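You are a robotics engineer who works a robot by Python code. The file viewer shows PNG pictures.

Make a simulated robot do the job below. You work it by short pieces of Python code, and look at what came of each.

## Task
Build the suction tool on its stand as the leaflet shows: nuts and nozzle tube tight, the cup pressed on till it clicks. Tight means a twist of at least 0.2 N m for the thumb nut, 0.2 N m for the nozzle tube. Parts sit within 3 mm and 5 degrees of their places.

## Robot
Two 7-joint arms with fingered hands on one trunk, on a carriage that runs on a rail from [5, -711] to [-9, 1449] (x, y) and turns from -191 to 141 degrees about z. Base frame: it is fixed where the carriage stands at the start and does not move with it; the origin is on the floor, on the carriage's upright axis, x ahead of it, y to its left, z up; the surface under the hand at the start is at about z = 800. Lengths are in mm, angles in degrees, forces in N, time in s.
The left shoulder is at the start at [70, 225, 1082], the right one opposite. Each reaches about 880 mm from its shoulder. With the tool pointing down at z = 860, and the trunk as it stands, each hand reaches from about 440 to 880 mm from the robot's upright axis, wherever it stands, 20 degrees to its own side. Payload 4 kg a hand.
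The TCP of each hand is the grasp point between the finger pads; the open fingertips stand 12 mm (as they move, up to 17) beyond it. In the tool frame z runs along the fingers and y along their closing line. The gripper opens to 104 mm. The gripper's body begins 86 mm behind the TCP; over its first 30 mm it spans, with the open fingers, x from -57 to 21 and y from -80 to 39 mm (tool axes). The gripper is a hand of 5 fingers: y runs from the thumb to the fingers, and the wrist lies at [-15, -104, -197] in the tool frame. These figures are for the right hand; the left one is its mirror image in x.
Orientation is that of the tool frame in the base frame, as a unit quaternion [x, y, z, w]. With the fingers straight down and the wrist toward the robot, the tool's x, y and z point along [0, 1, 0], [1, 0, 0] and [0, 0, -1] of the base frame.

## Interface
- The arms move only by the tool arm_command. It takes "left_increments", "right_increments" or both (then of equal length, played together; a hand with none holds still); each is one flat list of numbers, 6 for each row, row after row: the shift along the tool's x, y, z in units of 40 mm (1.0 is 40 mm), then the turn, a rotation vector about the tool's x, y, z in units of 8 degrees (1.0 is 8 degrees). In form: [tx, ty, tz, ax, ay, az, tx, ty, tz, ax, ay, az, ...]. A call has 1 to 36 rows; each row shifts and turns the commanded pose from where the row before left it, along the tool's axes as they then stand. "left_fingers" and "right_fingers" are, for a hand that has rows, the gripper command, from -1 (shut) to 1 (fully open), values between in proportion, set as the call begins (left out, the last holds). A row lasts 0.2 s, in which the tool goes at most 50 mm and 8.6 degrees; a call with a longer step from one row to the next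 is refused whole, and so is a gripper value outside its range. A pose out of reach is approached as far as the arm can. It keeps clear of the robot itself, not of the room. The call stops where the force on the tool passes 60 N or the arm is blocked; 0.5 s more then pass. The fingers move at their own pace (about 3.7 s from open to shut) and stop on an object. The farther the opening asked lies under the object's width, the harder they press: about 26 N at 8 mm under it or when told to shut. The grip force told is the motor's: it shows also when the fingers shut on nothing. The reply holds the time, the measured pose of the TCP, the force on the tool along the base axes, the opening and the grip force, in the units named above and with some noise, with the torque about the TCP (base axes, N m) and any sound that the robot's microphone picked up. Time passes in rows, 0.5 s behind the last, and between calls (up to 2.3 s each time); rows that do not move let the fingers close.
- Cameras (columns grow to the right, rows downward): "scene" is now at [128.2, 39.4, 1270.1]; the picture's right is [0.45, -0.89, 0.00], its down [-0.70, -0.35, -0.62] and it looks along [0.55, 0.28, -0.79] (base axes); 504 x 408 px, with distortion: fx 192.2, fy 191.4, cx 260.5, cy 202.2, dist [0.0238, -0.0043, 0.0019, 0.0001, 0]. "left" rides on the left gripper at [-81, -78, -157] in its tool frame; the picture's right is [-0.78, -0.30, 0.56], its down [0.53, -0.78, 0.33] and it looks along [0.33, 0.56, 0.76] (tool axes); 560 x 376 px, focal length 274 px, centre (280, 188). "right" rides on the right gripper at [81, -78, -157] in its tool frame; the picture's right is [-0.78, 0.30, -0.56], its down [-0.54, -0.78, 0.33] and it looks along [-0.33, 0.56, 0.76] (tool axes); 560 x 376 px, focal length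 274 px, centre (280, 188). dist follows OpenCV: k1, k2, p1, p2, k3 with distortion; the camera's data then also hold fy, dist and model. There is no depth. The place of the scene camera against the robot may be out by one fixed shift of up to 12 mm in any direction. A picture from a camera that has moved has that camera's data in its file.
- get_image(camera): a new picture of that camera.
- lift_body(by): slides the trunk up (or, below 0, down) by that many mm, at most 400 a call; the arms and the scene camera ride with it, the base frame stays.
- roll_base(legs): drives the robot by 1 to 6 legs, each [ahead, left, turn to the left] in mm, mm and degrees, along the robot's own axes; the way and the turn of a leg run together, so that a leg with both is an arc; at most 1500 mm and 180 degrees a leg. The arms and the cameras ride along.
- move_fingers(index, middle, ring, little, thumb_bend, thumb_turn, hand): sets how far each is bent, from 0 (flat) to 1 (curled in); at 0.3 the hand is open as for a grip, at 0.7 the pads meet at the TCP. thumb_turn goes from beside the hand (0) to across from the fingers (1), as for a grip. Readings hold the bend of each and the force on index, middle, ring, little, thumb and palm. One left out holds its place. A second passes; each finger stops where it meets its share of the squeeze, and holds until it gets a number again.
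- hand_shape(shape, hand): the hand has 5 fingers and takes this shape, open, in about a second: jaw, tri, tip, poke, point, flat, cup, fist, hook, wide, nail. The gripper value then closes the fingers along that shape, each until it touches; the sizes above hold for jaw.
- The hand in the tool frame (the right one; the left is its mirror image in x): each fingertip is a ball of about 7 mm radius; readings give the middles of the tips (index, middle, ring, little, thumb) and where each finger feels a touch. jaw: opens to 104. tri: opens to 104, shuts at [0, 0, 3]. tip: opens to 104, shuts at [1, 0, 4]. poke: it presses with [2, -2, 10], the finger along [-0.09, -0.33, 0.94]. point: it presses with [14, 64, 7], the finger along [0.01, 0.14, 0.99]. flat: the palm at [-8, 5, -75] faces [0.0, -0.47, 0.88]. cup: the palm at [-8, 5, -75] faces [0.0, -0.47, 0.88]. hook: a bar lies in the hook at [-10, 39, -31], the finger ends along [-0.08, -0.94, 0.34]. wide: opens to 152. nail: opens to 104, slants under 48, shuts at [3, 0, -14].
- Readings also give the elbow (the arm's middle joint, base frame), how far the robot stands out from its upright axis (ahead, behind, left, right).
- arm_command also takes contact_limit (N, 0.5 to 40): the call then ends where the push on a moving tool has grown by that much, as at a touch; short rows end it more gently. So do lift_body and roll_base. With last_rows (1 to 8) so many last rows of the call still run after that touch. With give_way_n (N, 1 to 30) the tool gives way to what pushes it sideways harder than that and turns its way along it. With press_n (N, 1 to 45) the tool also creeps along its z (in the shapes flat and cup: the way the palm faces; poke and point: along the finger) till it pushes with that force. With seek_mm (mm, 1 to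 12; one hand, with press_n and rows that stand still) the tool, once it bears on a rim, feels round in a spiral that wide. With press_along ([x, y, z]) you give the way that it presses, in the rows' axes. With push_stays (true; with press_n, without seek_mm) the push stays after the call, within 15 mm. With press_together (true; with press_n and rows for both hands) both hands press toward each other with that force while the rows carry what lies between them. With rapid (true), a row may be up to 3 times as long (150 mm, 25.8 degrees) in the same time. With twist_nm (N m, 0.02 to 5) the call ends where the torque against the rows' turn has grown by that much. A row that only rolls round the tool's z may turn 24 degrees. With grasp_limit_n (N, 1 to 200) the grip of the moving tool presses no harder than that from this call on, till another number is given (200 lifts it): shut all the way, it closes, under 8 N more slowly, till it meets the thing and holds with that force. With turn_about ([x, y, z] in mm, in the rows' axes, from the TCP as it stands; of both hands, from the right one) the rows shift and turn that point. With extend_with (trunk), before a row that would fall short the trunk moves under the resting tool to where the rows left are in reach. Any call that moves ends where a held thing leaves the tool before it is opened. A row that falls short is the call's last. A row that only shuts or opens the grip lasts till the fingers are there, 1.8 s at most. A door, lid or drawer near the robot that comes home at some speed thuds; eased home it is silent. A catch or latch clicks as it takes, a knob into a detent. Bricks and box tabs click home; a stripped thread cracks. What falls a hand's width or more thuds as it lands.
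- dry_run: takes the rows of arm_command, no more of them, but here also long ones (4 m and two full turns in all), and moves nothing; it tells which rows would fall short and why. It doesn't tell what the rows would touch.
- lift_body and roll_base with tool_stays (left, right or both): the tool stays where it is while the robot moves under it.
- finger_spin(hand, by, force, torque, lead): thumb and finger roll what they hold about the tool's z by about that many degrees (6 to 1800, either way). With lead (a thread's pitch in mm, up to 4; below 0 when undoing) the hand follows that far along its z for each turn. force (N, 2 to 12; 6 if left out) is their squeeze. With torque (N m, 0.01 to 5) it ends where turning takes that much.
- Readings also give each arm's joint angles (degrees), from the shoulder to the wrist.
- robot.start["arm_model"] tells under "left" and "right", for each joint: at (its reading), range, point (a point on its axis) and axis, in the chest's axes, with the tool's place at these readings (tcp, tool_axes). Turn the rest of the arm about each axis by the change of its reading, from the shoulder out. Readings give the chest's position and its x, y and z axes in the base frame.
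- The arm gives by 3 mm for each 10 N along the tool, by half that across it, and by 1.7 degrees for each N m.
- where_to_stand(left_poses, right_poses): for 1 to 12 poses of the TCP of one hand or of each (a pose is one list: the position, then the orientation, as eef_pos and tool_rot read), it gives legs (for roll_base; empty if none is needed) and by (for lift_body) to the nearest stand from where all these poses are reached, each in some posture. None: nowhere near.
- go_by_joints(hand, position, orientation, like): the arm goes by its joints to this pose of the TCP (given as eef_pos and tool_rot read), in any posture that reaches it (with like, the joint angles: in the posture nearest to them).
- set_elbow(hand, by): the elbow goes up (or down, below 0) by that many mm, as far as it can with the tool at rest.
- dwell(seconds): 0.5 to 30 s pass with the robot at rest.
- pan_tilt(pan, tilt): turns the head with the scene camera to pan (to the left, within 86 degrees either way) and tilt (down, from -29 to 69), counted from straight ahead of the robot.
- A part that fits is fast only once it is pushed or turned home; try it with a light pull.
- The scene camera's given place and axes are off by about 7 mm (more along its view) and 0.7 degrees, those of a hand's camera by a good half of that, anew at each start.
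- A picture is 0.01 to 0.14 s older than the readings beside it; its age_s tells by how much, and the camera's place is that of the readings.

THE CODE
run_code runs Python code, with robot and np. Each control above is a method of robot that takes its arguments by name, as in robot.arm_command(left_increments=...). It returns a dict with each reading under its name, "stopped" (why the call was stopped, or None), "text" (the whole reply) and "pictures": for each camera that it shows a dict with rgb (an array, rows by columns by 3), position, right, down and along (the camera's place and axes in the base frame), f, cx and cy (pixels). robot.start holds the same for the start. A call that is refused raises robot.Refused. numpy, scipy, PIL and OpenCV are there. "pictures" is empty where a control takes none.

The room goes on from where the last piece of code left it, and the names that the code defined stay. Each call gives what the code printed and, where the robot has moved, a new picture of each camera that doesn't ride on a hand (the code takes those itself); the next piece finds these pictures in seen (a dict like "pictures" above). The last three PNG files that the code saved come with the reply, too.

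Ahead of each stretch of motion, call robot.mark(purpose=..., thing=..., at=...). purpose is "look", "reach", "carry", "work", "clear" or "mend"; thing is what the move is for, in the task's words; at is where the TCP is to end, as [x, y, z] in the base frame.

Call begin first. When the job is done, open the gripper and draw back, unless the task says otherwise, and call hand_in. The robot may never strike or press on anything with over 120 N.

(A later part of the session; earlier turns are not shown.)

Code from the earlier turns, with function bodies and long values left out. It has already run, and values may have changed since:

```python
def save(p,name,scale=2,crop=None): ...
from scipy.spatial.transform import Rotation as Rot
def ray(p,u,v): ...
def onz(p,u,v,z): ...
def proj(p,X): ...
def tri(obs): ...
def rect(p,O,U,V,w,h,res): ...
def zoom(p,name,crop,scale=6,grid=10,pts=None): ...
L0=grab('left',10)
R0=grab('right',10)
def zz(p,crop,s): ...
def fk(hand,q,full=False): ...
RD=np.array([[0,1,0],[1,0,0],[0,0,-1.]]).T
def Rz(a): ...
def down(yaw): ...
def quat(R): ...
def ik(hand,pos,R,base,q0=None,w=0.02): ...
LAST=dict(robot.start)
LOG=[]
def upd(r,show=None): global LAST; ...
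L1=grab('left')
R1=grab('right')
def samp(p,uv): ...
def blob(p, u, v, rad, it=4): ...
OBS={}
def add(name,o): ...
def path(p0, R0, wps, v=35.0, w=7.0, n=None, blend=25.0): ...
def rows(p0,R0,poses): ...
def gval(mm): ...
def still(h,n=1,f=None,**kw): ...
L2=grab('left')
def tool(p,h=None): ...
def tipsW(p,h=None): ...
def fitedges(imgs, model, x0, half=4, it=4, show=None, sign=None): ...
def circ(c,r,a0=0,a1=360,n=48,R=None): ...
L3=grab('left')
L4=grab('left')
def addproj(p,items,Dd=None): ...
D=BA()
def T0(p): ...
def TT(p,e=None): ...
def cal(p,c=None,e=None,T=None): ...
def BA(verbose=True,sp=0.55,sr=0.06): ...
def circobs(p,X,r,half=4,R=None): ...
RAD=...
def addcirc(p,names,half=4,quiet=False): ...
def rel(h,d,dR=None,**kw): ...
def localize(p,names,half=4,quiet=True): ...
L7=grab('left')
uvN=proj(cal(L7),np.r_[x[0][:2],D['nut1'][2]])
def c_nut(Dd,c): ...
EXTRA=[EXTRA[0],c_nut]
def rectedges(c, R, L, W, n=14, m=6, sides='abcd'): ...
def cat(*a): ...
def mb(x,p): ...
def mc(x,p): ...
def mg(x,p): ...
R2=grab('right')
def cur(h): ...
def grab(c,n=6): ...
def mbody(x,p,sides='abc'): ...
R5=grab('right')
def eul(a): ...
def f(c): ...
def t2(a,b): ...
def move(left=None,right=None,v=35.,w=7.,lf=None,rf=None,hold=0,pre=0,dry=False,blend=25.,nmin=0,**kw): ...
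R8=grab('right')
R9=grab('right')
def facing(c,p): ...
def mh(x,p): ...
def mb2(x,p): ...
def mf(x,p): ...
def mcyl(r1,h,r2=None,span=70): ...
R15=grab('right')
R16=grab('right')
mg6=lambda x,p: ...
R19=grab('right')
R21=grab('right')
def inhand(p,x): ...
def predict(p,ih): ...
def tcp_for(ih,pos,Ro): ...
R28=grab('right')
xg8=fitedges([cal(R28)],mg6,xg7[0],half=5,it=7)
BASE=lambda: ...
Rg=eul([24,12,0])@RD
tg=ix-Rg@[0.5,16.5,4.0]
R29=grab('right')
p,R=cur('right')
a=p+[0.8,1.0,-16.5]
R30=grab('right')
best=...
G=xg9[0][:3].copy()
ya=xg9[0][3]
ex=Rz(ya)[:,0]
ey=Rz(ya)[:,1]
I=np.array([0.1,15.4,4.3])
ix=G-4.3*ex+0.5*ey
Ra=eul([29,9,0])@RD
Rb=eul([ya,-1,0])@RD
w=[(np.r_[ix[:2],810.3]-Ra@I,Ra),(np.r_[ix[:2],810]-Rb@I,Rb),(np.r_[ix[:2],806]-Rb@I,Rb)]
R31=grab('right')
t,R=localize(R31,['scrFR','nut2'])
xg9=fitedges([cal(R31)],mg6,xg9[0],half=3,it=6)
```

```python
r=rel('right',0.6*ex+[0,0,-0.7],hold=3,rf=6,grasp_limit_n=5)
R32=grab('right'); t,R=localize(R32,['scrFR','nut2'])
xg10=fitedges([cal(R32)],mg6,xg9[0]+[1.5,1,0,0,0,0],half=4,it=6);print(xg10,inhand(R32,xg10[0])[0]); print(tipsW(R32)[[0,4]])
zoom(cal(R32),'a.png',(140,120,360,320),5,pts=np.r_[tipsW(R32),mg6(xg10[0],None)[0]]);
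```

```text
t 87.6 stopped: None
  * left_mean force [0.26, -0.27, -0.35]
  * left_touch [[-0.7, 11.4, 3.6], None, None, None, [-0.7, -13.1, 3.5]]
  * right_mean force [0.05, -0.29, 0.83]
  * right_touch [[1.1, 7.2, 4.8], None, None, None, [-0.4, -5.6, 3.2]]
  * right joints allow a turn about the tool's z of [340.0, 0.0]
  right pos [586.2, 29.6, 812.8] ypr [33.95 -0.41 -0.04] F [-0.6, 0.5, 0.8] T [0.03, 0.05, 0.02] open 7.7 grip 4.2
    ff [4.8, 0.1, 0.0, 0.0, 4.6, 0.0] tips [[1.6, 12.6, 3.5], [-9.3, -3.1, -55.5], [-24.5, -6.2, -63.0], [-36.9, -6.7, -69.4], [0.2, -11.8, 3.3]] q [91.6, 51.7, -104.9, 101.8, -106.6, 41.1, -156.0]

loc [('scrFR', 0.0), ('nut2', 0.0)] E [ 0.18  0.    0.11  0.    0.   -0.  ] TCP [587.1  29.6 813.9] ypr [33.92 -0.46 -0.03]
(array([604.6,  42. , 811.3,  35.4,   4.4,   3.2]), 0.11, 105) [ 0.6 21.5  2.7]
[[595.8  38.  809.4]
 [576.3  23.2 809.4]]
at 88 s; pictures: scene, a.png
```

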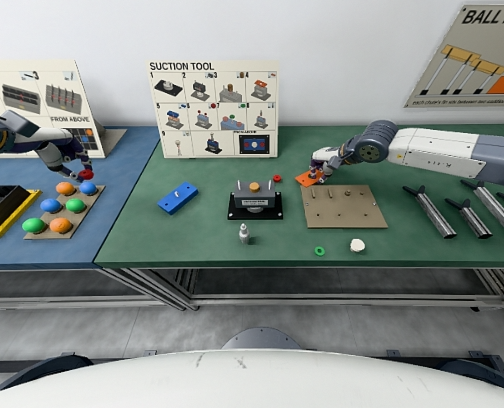

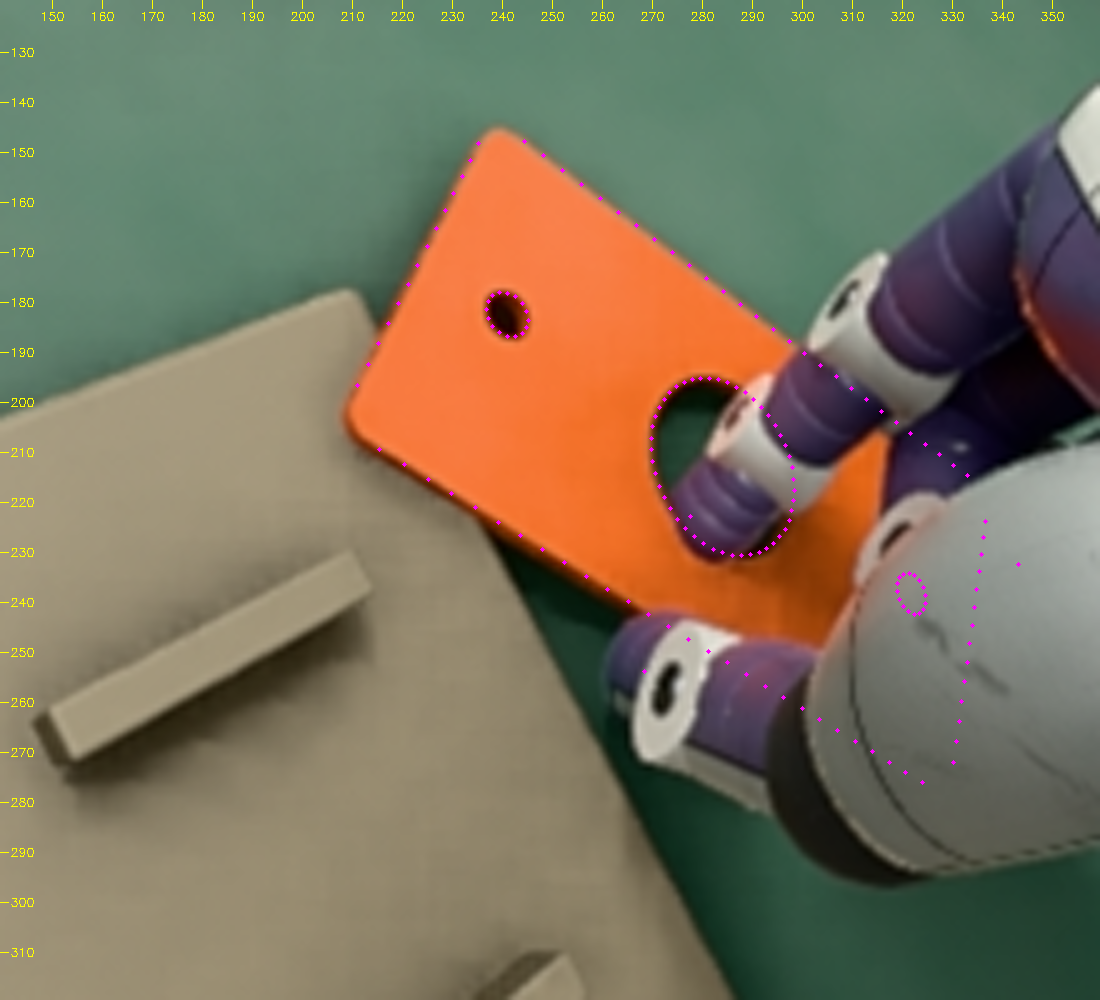

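```python
robot.mark(purpose='carry',thing='gasket',at=[462,233,903])
ih=inhand(R32,xg10[0])
r=rel('right',[0,0,22],v=7)
R33=grab('right'); t,R=localize(R33,['scrFR','nut2'])
def fitheld(p,model,ih,pitches=(0,),rolls=(0,),pivot=(0,0,3)):
    best=None
    for a in pitches:
        for b in rolls:
            dR=Rot.from_euler('xy',[-a,b],degrees=True).as_matrix(); i2=(dR@(ih[0]-pivot)+pivot,dR@ih[1])
            z=fitedges([cal(p)],model,predict(p,i2),half=4,it=6)
            if best is None or z[2]/(z[1]+.3)>best[2]/(best[1]+.3): best=z
    return best
xg11=fitheld(R33,mg6,ih,(-4,0,4,8,14,20));ih=inhand(R33,xg11[0]);print(xg11,ih[0])
zoom(cal(R33),'a.png',(140,120,360,320),5,pts=mg6(xg11[0],None)[0]);
```

```text
t 89.0 stopped: stopped in row 5 (right hand): the held thing left the tool; the commanded pose is now the measured one
  * left_touch [[-0.8, 12.0, 4.3], None, None, None, [-0.4, -13.6, 3.0]]
  * right joints allow a turn about the tool's z of [340.0, 0.0]
  * stopped in row 5 (right hand) the held thing left the tool; the commanded pose is now the measured one
  right pos [588.1, 32.5, 835.0] ypr [33.95 -0.31 -0.09] F [-0.6, -0.6, 0.3] T [0.0, -0.02, 0.02] open 6.5 grip 0.1
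    ff [0.0, 0.0, 0.1, 0.0, 0.0, 0.0] tips [[1.0, 10.0, 4.9], [-8.9, -4.1, -47.5], [-25.7, -7.3, -55.9], [-36.1, -7.9, -61.7], [-0.1, -10.7, 3.3]] q [93.6, 51.9, -103.7, 102.4, -104.3, 43.4, -156.9]

loc [('scrFR', 0.1), ('nut2', 0.1)] E [-0.32 -0.6  -0.1  -0.    0.    0.  ] TCP [587.9  31.  835.4] ypr [33.95 -0.45 -0.03]
(array([596.1,  46.9, 844.4,  48.2,  12.6,  16.3]), 0.2, 53) [ 8.6 15.8 -8.8]
at 89 s; pictures: scene, a.png
```

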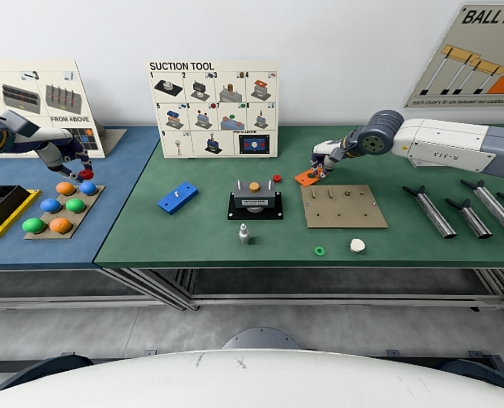

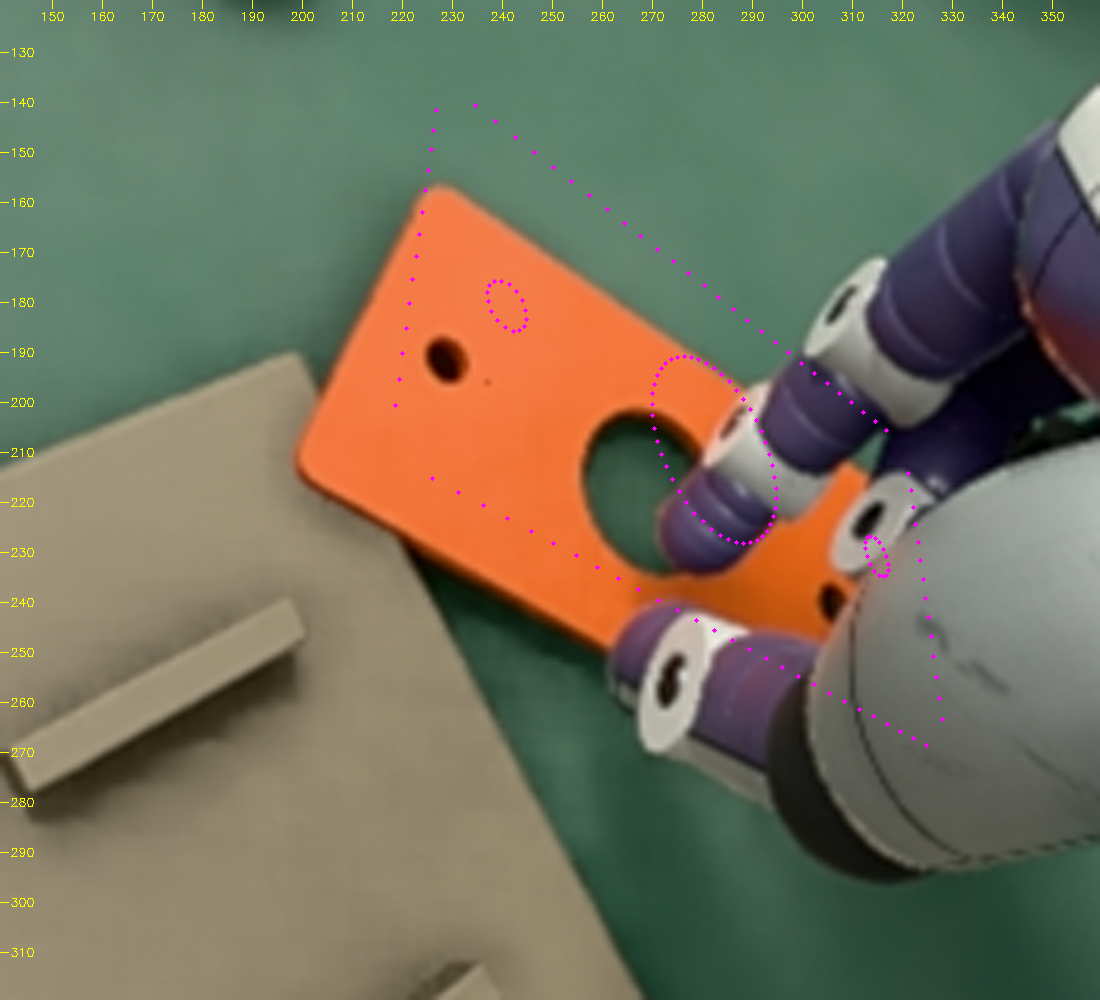

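```python
xg11=fitedges([cal(R33)],mg6,xg10[0],half=5,it=7);print(xg11)
print(LOG[-1]['text'][:300])
for ya in (-60,-80,-95):
    P_=np.array([582,75,814.])
    print(ik('right',P_,down(ya),BASE(),[90,10,-100,80,-110,80,-40]))
    move(right=[([650,40,850],down(20)),(P_+[0,0,40],down(ya)),(P_,down(ya)),(P_+[0,0,100],down(ya+20)),([483,215,920],down(0))],dry=True,w=8.4,v=45)
L9=grab('left'); zoom(L9,'b.png',(220,170,360,310),5);
zoom(cal(R33),'a.png',(140,120,360,320),5,pts=mg6(xg11[0],None)[0]);
```

```text
(array([607.5,  44.3, 810.7,  36.3,   3.7,   2.5]), 0.1, 124)
time_s: 89.0
left_eef_pos: [468.4, 631.9, 954.3]
left_tool_rot: [0.706, 0.708, 0.001, -0.001]
left_ft_force: [1.4, -0.6, -1.2]
left_wrist_torque: [-0.01, 0.01, 0.02]
left_opening: 17.1
left_grip_force: 8.3
left_shape: tip
left_bend: [0.62, 1.0, 1.0, 1.0, 0.63, 1.0]
left_finger forces: [7.9, 0.0, 0.0
(array([ 101.2,   19. , -117.4,   92.4, -107.8,   91.1,  -46. ]), np.float64(0.012267928680864492), np.float64(23.932745526014145))
21 rows; every row is in reach
(array([ 102.3,   13. , -120.9,   82.8,  -94.7,   94.9,  -33.7]), np.float64(0.017181137673302288), np.float64(20.11979425103985))
25 rows; every row is in reach
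(array([ 102. ,    9.4, -122.9,   74.8,  -85.3,   97.7,  -25.7]), np.float64(0.023663623044499812), np.float64(17.32921236923896))
29 rows; every row is in reach
at 89 s; pictures: scene, b.png, a.png
```

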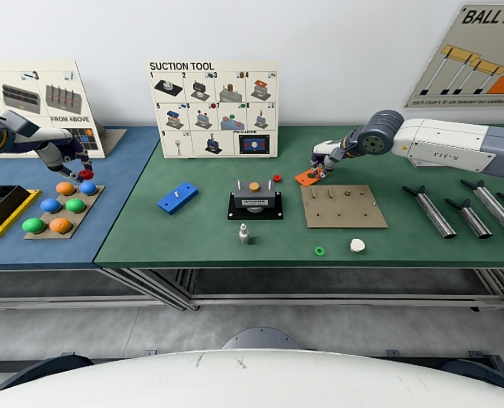

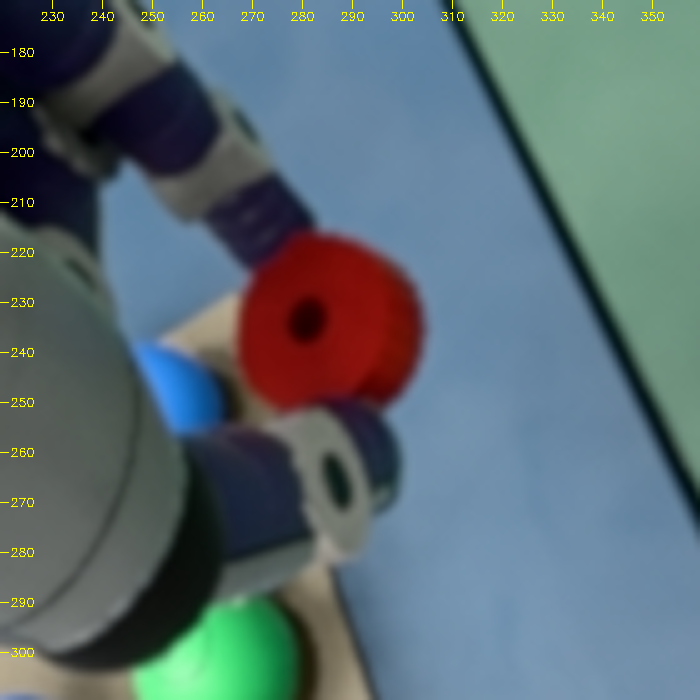

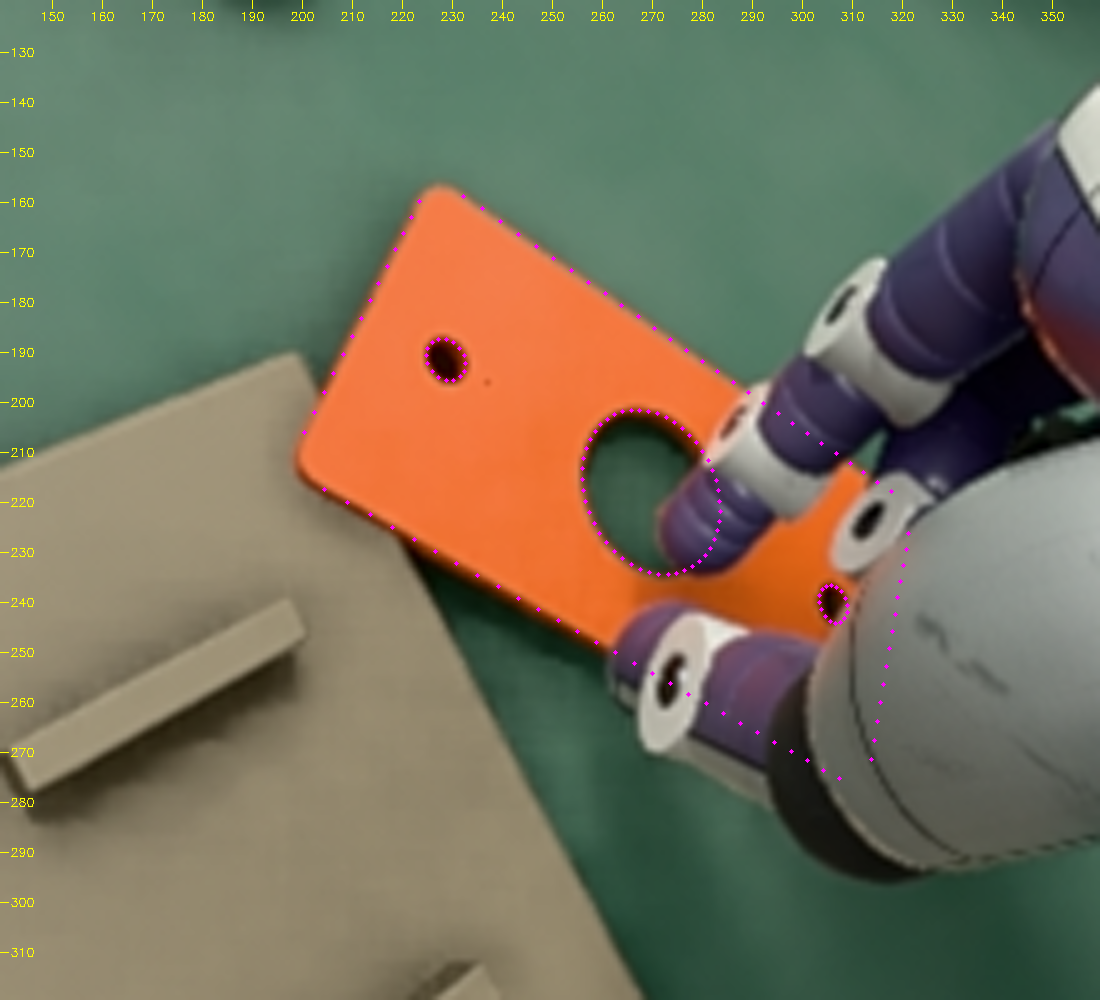

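```python
G=xg11[0][:3].copy(); ya=xg11[0][3]; ex=Rz(ya)[:,0]; ey=Rz(ya)[:,1]
Rg=eul([ya-180,-1.5,0])@RD
tg=G+1.5*ex-6*ey; tg[2]=813
p,R=cur('right')
ps=path(p,R,[(tg+[0,0,30],down(14))],n=3)
for y_ in np.linspace(14,ya-180+12,8)[1:]: ps.append((tg+[0,0,30],down(y_)))
ps+=path(*ps[-1],[(tg+[0,0,17],Rg)],n=2)
A_=rows(p,R,ps)
ps2=ps+path(*ps[-1],[(tg,Rg),([607.5,62,813],down(-87)),([583,62,813],down(-87)),([560,90,920],down(-60)),([483,215,930],down(0))],v=40,w=8.4)
print(robot.dry_run(right_increments=rows(p,R,ps2))['text'])
q=LAST['right_joint angles']
for y_ in (0,-40,-80,-110,-144):
    q,e,m=ik('right',tg,down(y_),BASE(),q); print(y_,q,round(e,1),fk('right',q,True)[2][[3,5]]+[0,214,1084])
```

```text
every row is in reach
right fingertips at the last pose, as now bent (base frame): [[493.0, 216.0, 925.0], [480.0, 206.0, 976.0], [476.0, 190.0, 985.0], [475.0, 179.0, 991.0], [472.0, 215.0, 926.0]]
0 [  88.9   43.1 -100.9  101.7 -128.6   62.3 -109.2] 0.0 [[ 331.5 -229.1 1075.2]
 [ 510.4   29.2 1011.6]]
-40 [  96.1   30.  -110.7   95.5 -122.3   83.5  -68.6] 0.0 [[ 372.8 -165.  1109.3]
 [ 524.7   99.9 1011.7]]
-80 [ 100.1   16.2 -119.3   77.7  -98.9   94.5  -40.5] 0.0 [[ 398.   -89.  1132.4]
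 [ 581.1  144.8 1011.7]]
-110 [  98.9    8.5 -123.7   59.8  -80.6  101.1  -25.2] 0.0 [[ 406.4  -44.9 1125.4]
 [ 635.6  148.2 1011.7]]
-144 [  94.1    3.2 -125.5   37.9  -63.6  109.4   -8. ] 0.1 [[ 410.4  -13.5 1096.8]
 [ 689.7  118.8 1011.7]]
at 89 s; pictures: scene
```

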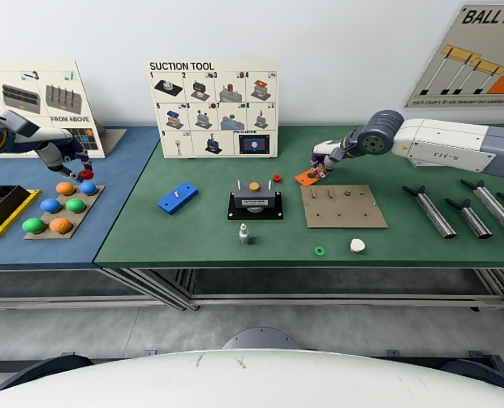

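```python
robot.mark(purpose='mend',thing='gasket',at=list(map(float,tg)))
upd(robot.hand_shape(shape='tri',hand='right'))
r=upd(robot.arm_command(right_increments=A_,right_fingers=gval(64),grasp_limit_n=200),'right')
R34=grab('right'); save(R34,'a.png',2)
addcirc(R34,['scrFR','nut2','scrNR','scrFL'],half=5)
xg12=fitedges([cal(R34)],mg6,xg11[0],half=5,it=7);print(xg12,inhand(R34,xg12[0])[0]); print(tipsW(R34)[[0,1,4]])
```

```text
t 89.9 stopped: None
  * left_touch [[-1.2, 12.0, 4.1], None, None, None, [-1.0, -13.1, 2.7]]
Traceback (most recent call last):
  File "code60", line 4, in <module>
    r=upd(robot.arm_command(right_increments=A_,right_fingers=gval(64),grasp_limit_n=200),'right')
          ~~~~~~~~~~~~~~~~~^^^^^^^^^^^^^^^^^^^^^^^^^^^^^^^^^^^^^^^^^^^^^^^^^^^^^^^^^^^^^^
Refused: row 2 steps farther than a row can; nothing moved
at 90 s; pictures: scene
```

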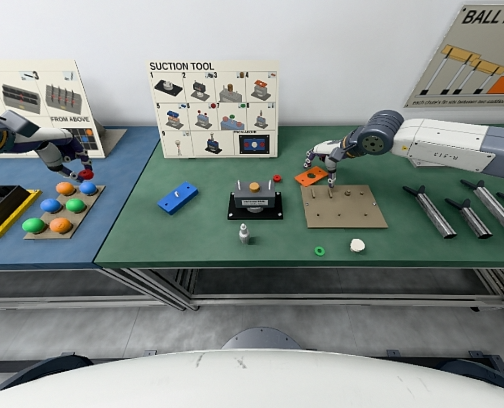

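```python
p,R=TT(R33)
ps=path(p,R,[(tg+[0,0,30],down(18))],n=3)
for y_ in np.linspace(18,ya-180+12,9)[1:]: ps.append((tg+[0,0,30],down(y_)))
ps+=path(*ps[-1],[(tg+[0,0,17],Rg)],n=2)
A_=[0. if abs(a)<1e-9 else a for a in rows(p,R,ps)]
r=upd(robot.arm_command(right_increments=A_,right_fingers=gval(64),grasp_limit_n=200),'right')
R34=grab('right'); save(R34,'a.png',2)
addcirc(R34,['scrFR','nut2','scrNR','scrFL'],half=5)
xg12=fitedges([cal(R34)],mg6,xg11[0],half=5,it=7);print(xg12,inhand(R34,xg12[0])[0]); print(tipsW(R34)[[0,1,4]])
```

```text
t 95.0 stopped: None
  * left_touch [[-1.1, 12.0, 4.2], None, None, None, [-0.5, -13.5, 4.0]]
  * right joints allow a turn about the tool's z of [160.0, -170.0]
  right pos [614.1, 41.1, 828.8] ypr [-143.85   -1.49   -0.14] F [-1.0, 0.3, 0.3] T [0.0, 0.01, 0.02] open 64.3 grip 0.1
    ff [0.0, 0.0, 0.1, 0.1, 0.0, 0.0] tips [[9.1, 38.7, 3.4], [-8.9, 39.1, 4.0], [-24.4, -7.0, -55.4], [-36.0, -8.1, -62.5], [0.6, -40.3, 2.7]] q [92.0, 3.4, -115.9, 35.1, -72.7, 115.5, -8.5]
scrFR [2.3 0.2 4.7] 0.19; nut2 -; scrNR -; scrFL -; 
(array([608.9,  45. , 809.7,  36.3,   3.5,   3.1]), 0.19, 127) [-6.2  1.3 19.4]
[[588.2  10.9 826.4]
 [577.2  25.2 825.8]
 [646.9  64.3 825.1]]
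at 95 s; pictures: scene, a.png
```

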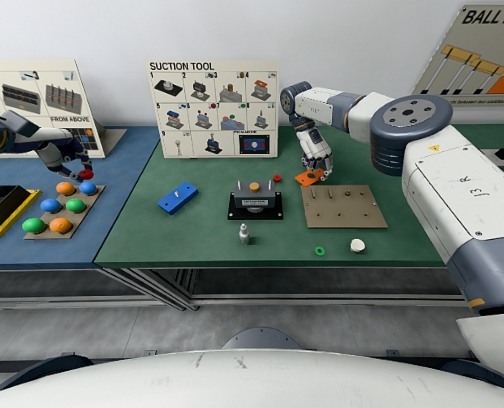

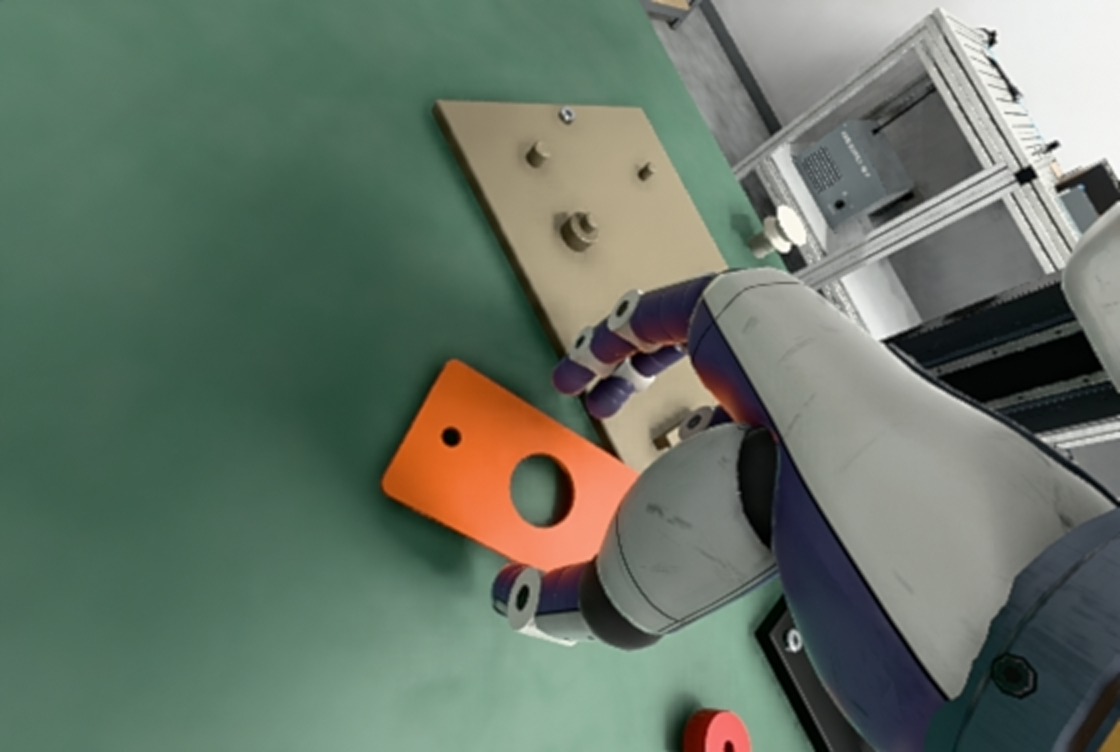

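```python
def c_nut(Dd,c):
    q=cal(L7,c['left']); t,R=TT(L7); X=R.T@(onz(q,*uvN,Dd['nut1'][2])-t)
    return np.array([(X[0]+2.2)/.6,(X[1]+1.8)/.6,(Dd['nut2'][2]-816.7)/.4])
EXTRA=[EXTRA[0],c_nut]
Rg_=eul(xg11[0][3:]); D['gC']=xg11[0][:3].copy(); D['gH2']=D['gC']-Rg_@[0,41,0]; RAD['gC']=14; RAD['gH2']=3.4
add('gC',(R33,*proj(cal(R33),D['gC']))); add('gH2',(R33,*proj(cal(R33),D['gH2'])))
addcirc(R34,['gC','gH2'],half=5)
o=blob(R34,364,373.5,3.5); print(o[1:],proj(cal(R34),D['nut2']))
keep=[L0,L2,L3,L4,L7,L1,R0,R1,R2,R5,R8,R9,R15,R16,R21,R33,R34]
for k in OBS: OBS[k]=[o for o in OBS[k] if any(o[0] is i for i in keep)]
D.update(BA())
```

```text
gC [ 2.2  0.6 14.4] 0.3; gH2 [2.2 0.8 3.5] 0.09; 
(np.float64(363.922745628711), np.float64(373.0953227474451)) [364.6 372.8]
left [2.   3.   3.41 0.1  0.15 0.12] [0.57 0.61 0.58 0.1  0.09 0.07]
right [-1.89  0.07 -0.46 -0.19  0.01 -0.61] [0.54 0.51 0.57 0.09 0.09 0.08]
scene [ 0.  0. -0.  0. -0.  0.] [ 8.   8.  10.   0.6  0.6  0.6]
E ['[-0.04 -0.26  0.13 -0.02 -0.    0.  ]', '[-0.01  0.14 -0.09  0.01 -0.    0.02]', '[ 0.02  0.24 -0.17 -0.   -0.01 -0.03]', '[ 0.17 -0.2  -0.04  0.    0.   -0.  ]', '[ 0.01  0.48 -0.07  0.03  0.02 -0.03]', '[ 0.43 -0.77  0.28 -0.02 -0.02  0.02]', '[-0.13  0.13 -0.2  -0.    0.01  0.  ]', '[-0.5   0.32 -0.15  0.01  0.02  0.02]', '[ 0.09 -0.05  0.26  0.02 -0.01 -0.02]', '[ 0.54  0.34 -0.17  0.01 -0.01 -0.01]', '[-0.32 -0.    0.13 -0.01  0.02  0.02]', '[ 0.2   0.35 -0.09 -0.   -0.01  0.01]', '[-0.11  0.07  0.1   0.   -0.    0.  ]', '[-0.03 -0.65 -0.25 -0.01 -0.    0.  ]', '[-0.33 -0.07  0.45  0.01  0.01  0.01]', '[-0.46  0.1  -0.08  0.01  0.01 -0.02]', '[ 0.49 -0.32 -0.01 -0.02 -0.03 -0.01]']
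scrFL [523.6 303.3 814.5] [0.4 0.4 0.5] [0.1, 0.1, 0.0, 0.1, 0.1, 0.1, 0.2, 0.1, 0.2, 0.1]
scrNL [443.4 302.7 814.5] [0.4 0.4 0.5] [0.1, 0.1, 0.1, 0.1, 0.2, 0.1, 0.1, 0.1, 0.1]
scrFR [524.4 163.2 814.4] [0.4 0.4 0.4] [0.1, 0.2, 0.1, 0.1, 0.1, 0.2, 0.1, 0.1, 0.0, 0.1, 0.1]
nut1 [473.2 281.6 827.1] [0.5 0.4 0.8] [0.1, 0.1, 0.1]
nut2 [591.6 163.2 816.8] [0.4 0.3 0.4] [0.0, 0.1, 0.0, 0.0, 0.1, 0.0, 0.0, 0.1, 0.0, 0.1]
bodyhole [637.4 280.1 848.6] [0.4 0.4 0.5] [0.1, 0.0, 0.0, 0.0, 0.1, 0.2, 0.1]
covH1 [543.  446.  820.6] [0.6 0.5 0.8] [0.1, 0.0, 0.1, 0.0]
covH2 [476.1 493.7 820.6] [0.6 0.7 0.8] [0.2, 0.0, 0.1, 0.1]
gasH1 [571.2  71.3 810.8] [0.4 0.4 0.6] [0.1, 0.1, 0.1, 0.1, 0.2, 0.1]
scrNR [444.2 162.6 814.5] [0.4 0.4 0.5] [0.1, 0.1, 0.1, 0.1, 0.0, 0.1, 0.1]
lfCup [733.4 240.8 845.5] [0.5 0.4 0.6] [0.0, 0.0, 0.1, 0.0, 0.1, 0.0, 0.1]
flange [484.1 232.9 830.6] [0.4 0.4 0.6] [0.1, 0.1, 0.1, 0.1, 0.0, 0.1]
hole2 [484.1 233.3 878.8] [0.6 0.4 0.7] [0.1, 0.1]
gC [608.4  44.6 808.3] [0.4 0.3 0.6] [0.0, 0.0]
gH2 [632.6  11.5 806.5] [0.4 0.4 0.6] [0.0, 0.0]
at 95 s; pictures: none, as the robot has not moved
```

```python
TZ=800.7
xg12=fitedges([cal(R34),cal(R33)],mg6,np.r_[D['gC'],xg11[0][3:]],half=3);print(xg12,inhand(R34,xg12[0])[0]); print(tipsW(R34)[[0,1,4]])
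r=rel('right',[-0.5,0,-19],v=4,contact_limit=3)
R35=grab('right')
x_=fitedges([cal(R35)],mg6,xg12[0],half=3);print(x_,inhand(R35,x_[0])[0])
```

```text
(array([608.3,  44.6, 808.3,  36.4,   3.5,   2.7]), 0.19, 256) [-6.1  1.6 21.2]
[[588.2  10.9 826.4]
 [577.2  25.2 825.8]
 [646.9  64.3 825.1]]
t 97.0 stopped: stopped in row 6 (right hand): the force on the tool changed by as much as was asked; the commanded pose now lies on the row's line, as far along as the tool got
  * left_touch [[-1.7, 12.2, 3.9], None, None, None, [-1.0, -13.7, 3.1]]
  * right joints allow a turn about the tool's z of [160.0, -170.0]
  * stopped in row 6 (right hand) the force on the tool changed by as much as was asked; the commanded pose now lies on the row's line, as far along as the tool got
  right pos [611.5, 38.3, 813.0] ypr [-143.74   -1.49   -0.15] F [0.0, 0.5, 0.7] T [0.01, -0.02, -0.01] open 64.2 grip 0.1
    ff [0.1, 0.0, 0.0, 0.0, 0.2, 0.1] tips [[9.1, 38.7, 3.4], [-8.9, 39.1, 4.0], [-24.4, -7.0, -55.4], [-36.0, -8.1, -62.5], [0.6, -40.3, 2.7]] q [90.6, 3.6, -116.1, 35.2, -73.3, 114.0, -8.4]
(array([607.7,  43.8, 808.8,  36. ,   3.8,   3.6]), 0.19, 120) [-6.4  0.4  4.9]
at 97 s; pictures: scene
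```

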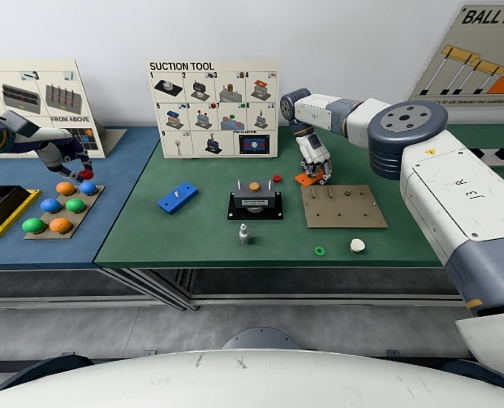

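```python
r=still('right',2,f=0,grasp_limit_n=8,press_n=2)
R36=grab('right')
xg13=fitedges([cal(R36)],mg6,xg12[0],half=4,it=6);ih=inhand(R36,xg13[0]);print(xg13,ih[0])
zoom(cal(R36),'a.png',(170,130,390,330),5,pts=np.r_[tipsW(R36),mg6(xg13[0],None)[0]]);
```

```text
t 98.7 stopped: None
  * left_mean force [-0.04, -0.07, -0.16]
  * left_touch [[-1.1, 11.6, 4.5], None, None, None, [-0.7, -12.7, 3.1]]
  * right_mean force [-1.29, -1.21, 4.06]
  * right_touch [[8.1, 23.8, 5.3], [-7.7, 24.5, 3.9], None, None, [-3.6, -30.2, 10.3]]
  * right joints allow a turn about the tool's z of [160.0, -170.0]
  right pos [610.8, 39.0, 812.8] ypr [-143.85   -1.54    0.01] F [-1.0, -1.3, 5.5] T [-0.02, -0.02, -0.02] open 43.6 grip 7.7
    ff [3.9, 4.2, 0.1, 0.0, 6.9, 0.0] tips [[8.1, 29.3, 3.8], [-7.7, 30.3, 4.1], [-24.1, -8.1, -63.4], [-35.3, -8.3, -69.3], [-0.3, -28.5, 3.3]] q [90.7, 3.7, -116.0, 35.4, -73.3, 114.1, -8.3]
(array([609.9,  46. , 808.6,  36.4,   9.1,   1.5]), 0.22, 113) [-6.7 -3.2  5.6]
at 99 s; pictures: scene, a.png
```

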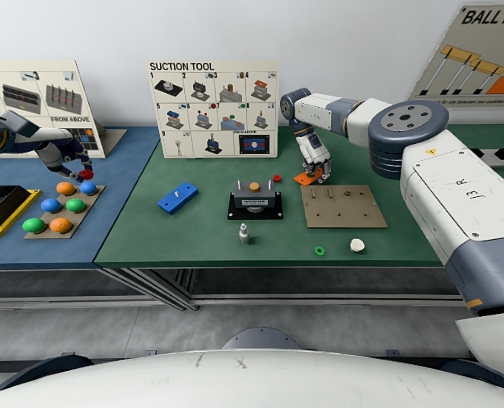

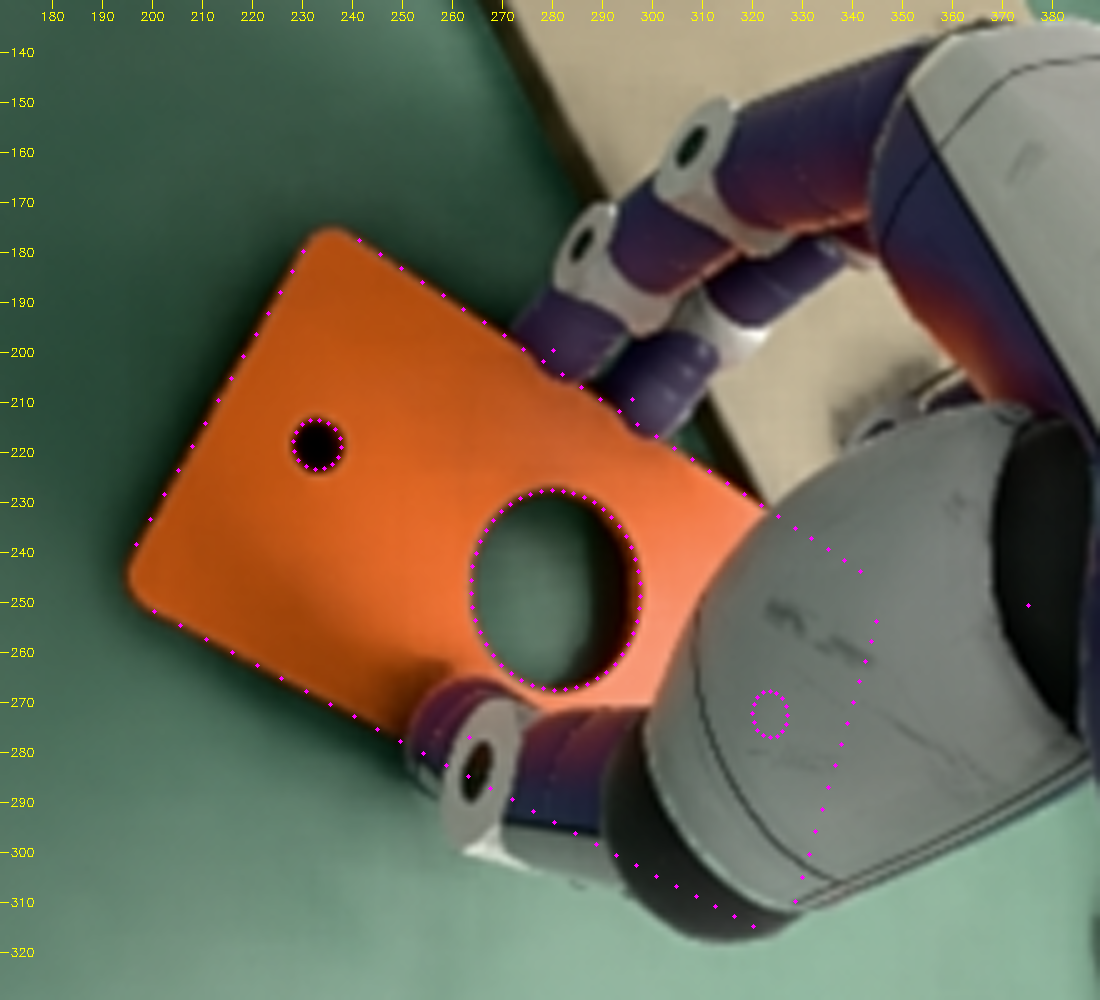

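```python
G=np.array([609,45.2,808.3]); ya=36.4; ex=Rz(ya)[:,0]; ey=Rz(ya)[:,1]
p,R=cur('right'); Rg=eul([ya-180,-1.5,0])@RD
tg=G-21*ex; tg[2]=813.5
robot.mark(purpose='mend',thing='gasket',at=list(map(float,tg)))
move(right=[(p+[0,0,13],R),(tg+[0,0,13],Rg),(tg,Rg)],v=10,dry=True)
r=rel('right',[0,0,14],rf=58,pre=2,grasp_limit_n=200)
r=move(right=[(tg+[0,0,11],Rg)],v=5,rf=23)
R37=grab('right')
xg14=fitedges([cal(R37)],mg6,np.r_[G,xg12[0][3:]],half=4,it=6);ih=inhand(R37,xg14[0]);print(xg14,ih[0])
zoom(cal(R37),'a.png',(160,150,380,350),5,pts=np.r_[tipsW(R37),mg6(xg14[0],None)[0]]);
```

```text
6 rows; every row is in reach
t 100.9 stopped: None
  * left_touch [[-0.7, 12.1, 4.0], None, None, None, [-1.9, -13.2, 3.8]]
  * right joints allow a turn about the tool's z of [160.0, -170.0]
  right pos [611.4, 39.2, 826.0] ypr [-143.64   -1.49   -0.15] F [0.6, -0.8, 0.3] T [0.01, 0.01, -0.02] open 58.3 grip 0.0
    ff [0.0, 0.1, 0.1, 0.1, 0.0, 0.1] tips [[8.7, 37.0, 3.7], [-8.1, 36.2, 3.6], [-25.5, -7.6, -54.4], [-36.0, -8.6, -61.8], [1.3, -37.8, 2.4]] q [92.0, 4.2, -115.6, 36.7, -72.9, 114.9, -7.8]
t 102.6 stopped: None
  * left_touch [[-0.8, 12.3, 3.8], None, None, None, [-1.3, -12.8, 2.4]]
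  * right joints allow a turn about the tool's z of [170.0, -170.0]
  right pos [593.2, 33.8, 824.4] ypr [-143.64   -1.54    0.01] F [-0.9, 0.6, -0.3] T [0.03, 0.0, 0.03] open 20.9 grip 0.0
    ff [0.0, 0.0, 0.0, 0.1, 0.0, 0.0] tips [[7.3, 18.2, 4.0], [-8.1, 17.3, 3.1], [-25.5, -7.6, -54.4], [-37.4, -7.9, -61.3], [-0.5, -19.8, 2.9]] q [93.6, 9.4, -114.8, 47.7, -71.7, 113.4, -1.8]
(array([610.2,  45.9, 807.5,  37.2,   3.5,   3.3]), 0.2, 132) [  0.3 -21.7  17.4]
at 103 s; pictures: scene, a.png
```

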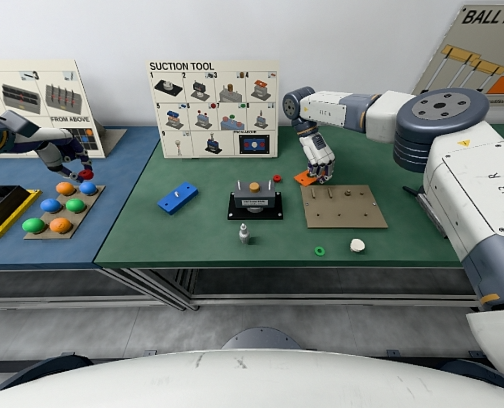

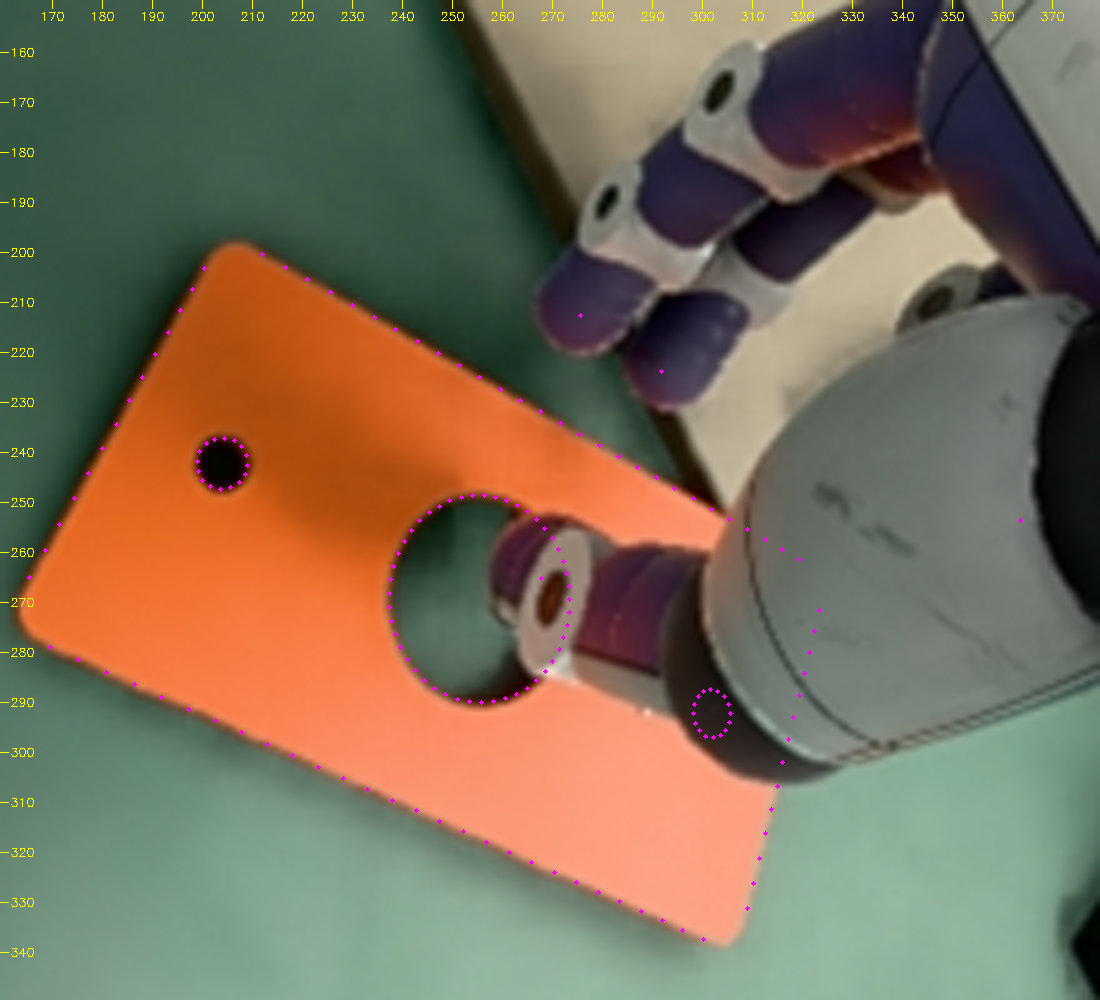

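```python
r=rel('right',[2.2,2.0,-13],dR=Rz(0.7),v=3,contact_limit=3)
r=still('right',1,f=13,grasp_limit_n=2)
R38=grab('right')
xg15=fitedges([cal(R38)],mg6,xg14[0],half=4,it=6);ih=inhand(R38,xg15[0]);print(xg15,ih[0])
zoom(cal(R38),'a.png',(160,150,380,350),5,pts=np.r_[tipsW(R38),mg6(xg15[0],None)[0]]);
print('corner',tri([(cal(R19),188,205.7),(cal(R16),177,232.5),(cal(L2),479,55),(cal(R0),35.5,278.5)]),onz(cal(R19),302,375,808.7))
print('rib1 end',tri([(cal(R28),171.5,254),(cal(R16),179.5,292),(cal(R0),49,306.5)]))
```

```text
t 104.4 stopped: stopped in row 6 (right hand): the force on the tool changed by as much as was asked; the commanded pose now lies on the row's line, as far along as the tool got
  * left_touch [[-1.7, 12.5, 4.3], None, None, None, [-1.4, -13.1, 3.2]]
  * right joints allow a turn about the tool's z of [170.0, -170.0]
  * stopped in row 6 (right hand) the force on the tool changed by as much as was asked; the commanded pose now lies on the row's line, as far along as the tool got
  right pos [595.2, 36.6, 813.9] ypr [-143.23   -1.49   -0.15] F [0.4, -0.2, 0.1] T [0.01, 0.0, 0.01] open 21.6 grip 0.0
    ff [0.1, 0.0, 0.0, 0.0, 0.1, 0.0] tips [[7.3, 18.2, 4.0], [-8.1, 17.3, 3.1], [-25.5, -7.6, -54.4], [-37.4, -7.9, -61.3], [-0.5, -18.6, 3.2]] q [92.3, 8.4, -115.0, 46.0, -72.5, 112.7, -2.9]
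t 106.2 stopped: None
  * left_mean force [0.05, -0.07, -0.18]
  * left_touch [[-1.1, 11.5, 3.6], None, None, None, [0.3, -12.4, 3.0]]
  * right_mean force [0.11, -0.19, 0.03]
  * right joints allow a turn about the tool's z of [170.0, -170.0]
  right pos [595.1, 36.5, 813.8] ypr [-143.23   -1.59   -0.1 ] F [-0.2, -0.3, -0.6] T [0.0, -0.01, 0.01] open 13.9 grip 0.2
    ff [0.2, 0.2, 0.0, 0.1, 0.1, 0.0] tips [[8.1, 13.5, 3.8], [-8.1, 14.3, 3.6], [-25.2, -7.3, -57.1], [-35.6, -7.9, -62.2], [-0.2, -13.9, 3.0]] q [92.3, 8.4, -115.0, 45.9, -72.5, 112.7, -2.9]
(array([611.1,  46.8, 808.2,  37.3,   3.4,   3.2]), 0.2, 128) [  0.9 -20.    5.3]
corner (array([564. ,  88.1, 808.3]), [0.3, 0.2, 0.4, 0.0]) [564.6 -60.2 808.7]
rib1 end (array([542.9,  56.5, 816.9]), [0.2, 0.4, 0.2])
at 106 s; pictures: scene, a.png
```

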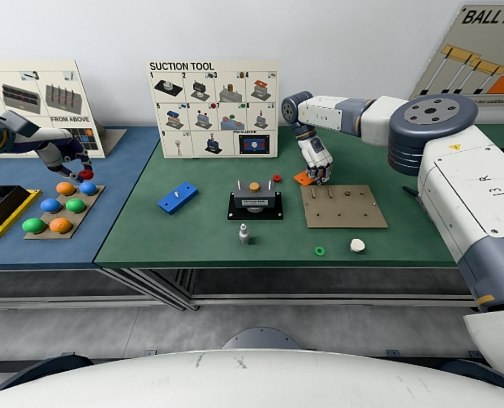

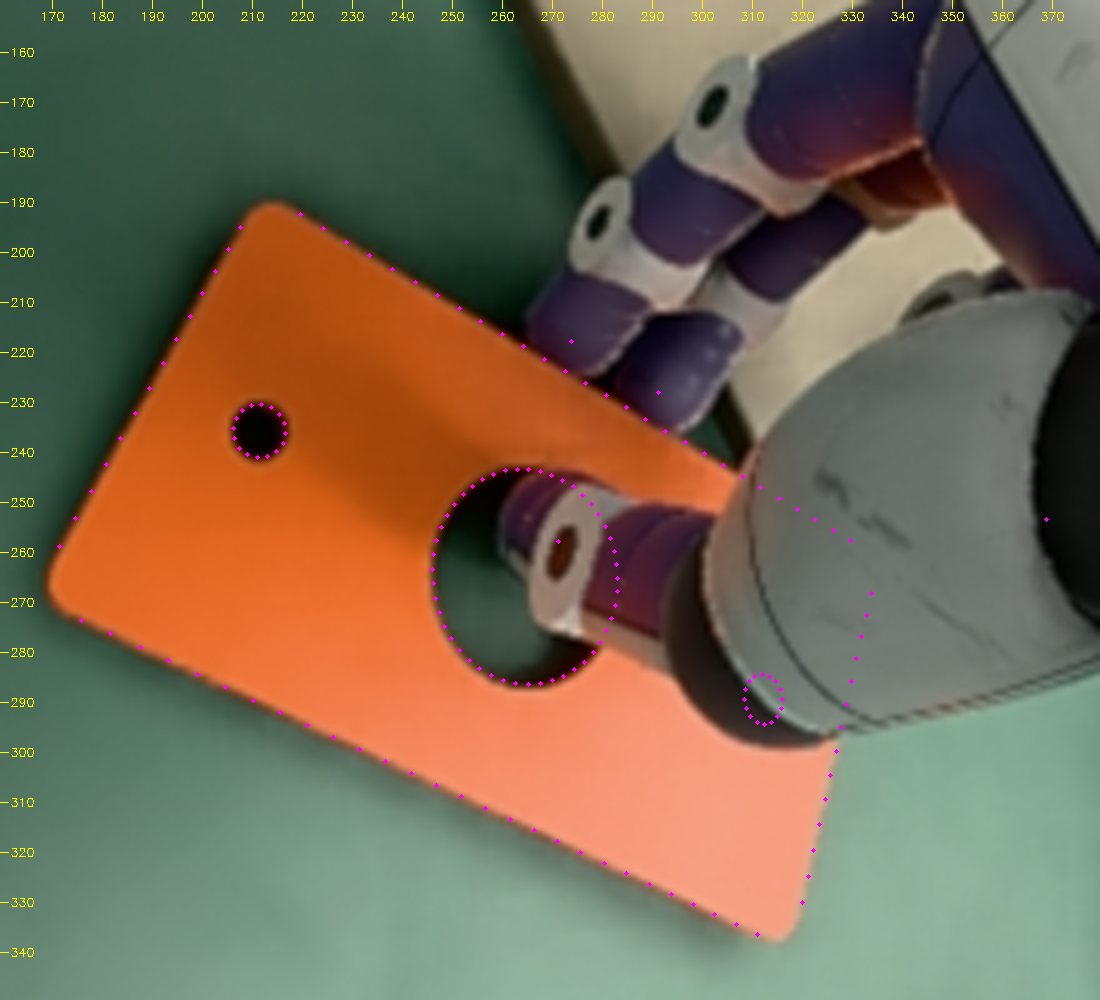

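```python
p,R=cur('right'); off=np.array([0.9,-20.0,0])
w=[]
for gx,gy,ps_ in [(607,52,55),(604,64,80),(598,81,100),(587,99.3,117)]:
    Rg=eul([ps_-180,-1,0])@RD; t_=np.array([gx,gy,0])-Rg@off; t_[2]=p[2]+0.3; w.append((t_,Rg))
robot.mark(purpose='work',thing='gasket',at=list(map(float,w[-1][0])))
r=move(right=w,v=8,w=6,blend=8)
R39=grab('right'); t,R=localize(R39,['scrFR','nut2'])
best=None
for ya in (105,111,117):
    z=fitedges([cal(R39)],mg6,[587,99,809.2,ya,0,5.7],half=5,it=7)
    if best is None or z[2]/(z[1]+.2)>best[2]/(best[1]+.2): best=z
xg16=best;print(xg16,inhand(R39,xg16[0])[0],'corner local',eul(xg16[0][3:]).T@(np.array([564,88.1,808.7])-xg16[0][:3]))
zoom(cal(R39),'a.png',(100,130,400,376),4,pts=np.r_[tipsW(R39),mg6(xg16[0],None)[0]]);
```

```text
t 109.6 stopped: None
  * left_touch [[-1.3, 12.1, 3.4], None, None, None, [-1.0, -12.9, 2.9]]
  * right_touch [[9.3, 8.0, 8.2], None, None, None, None]
  * right joints allow a turn about the tool's z of [240.0, -100.0]
  right pos [595.1, 80.2, 814.1] ypr [-62.71  -1.31   0.04] F [0.1, 0.5, -0.2] T [0.0, 0.01, -0.01] open 13.6 grip 0.0
    ff [0.3, 0.0, 0.0, 0.1, 0.0, 0.0] tips [[9.2, 13.5, 4.8], [-8.1, 14.3, 3.6], [-24.9, -7.1, -56.5], [-35.5, -8.4, -61.9], [-0.2, -13.9, 3.0]] q [102.9, 14.8, -121.3, 87.5, -104.0, 89.5, -44.9]

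loc [('nut2', 0.1)] E [ 0.71  1.23 -0.23 -0.   -0.   -0.01] TCP [596.5  81.3 815.1] ypr [-62.79  -1.33   0.03]
(array([590.1, 101. , 808.5, 108.8,   0.2,   6. ]), 0.21, 135) [  3.4 -20.6   6.2] corner local [-3.8 28.7 -2.8]
at 110 s; pictures: scene, a.png
```

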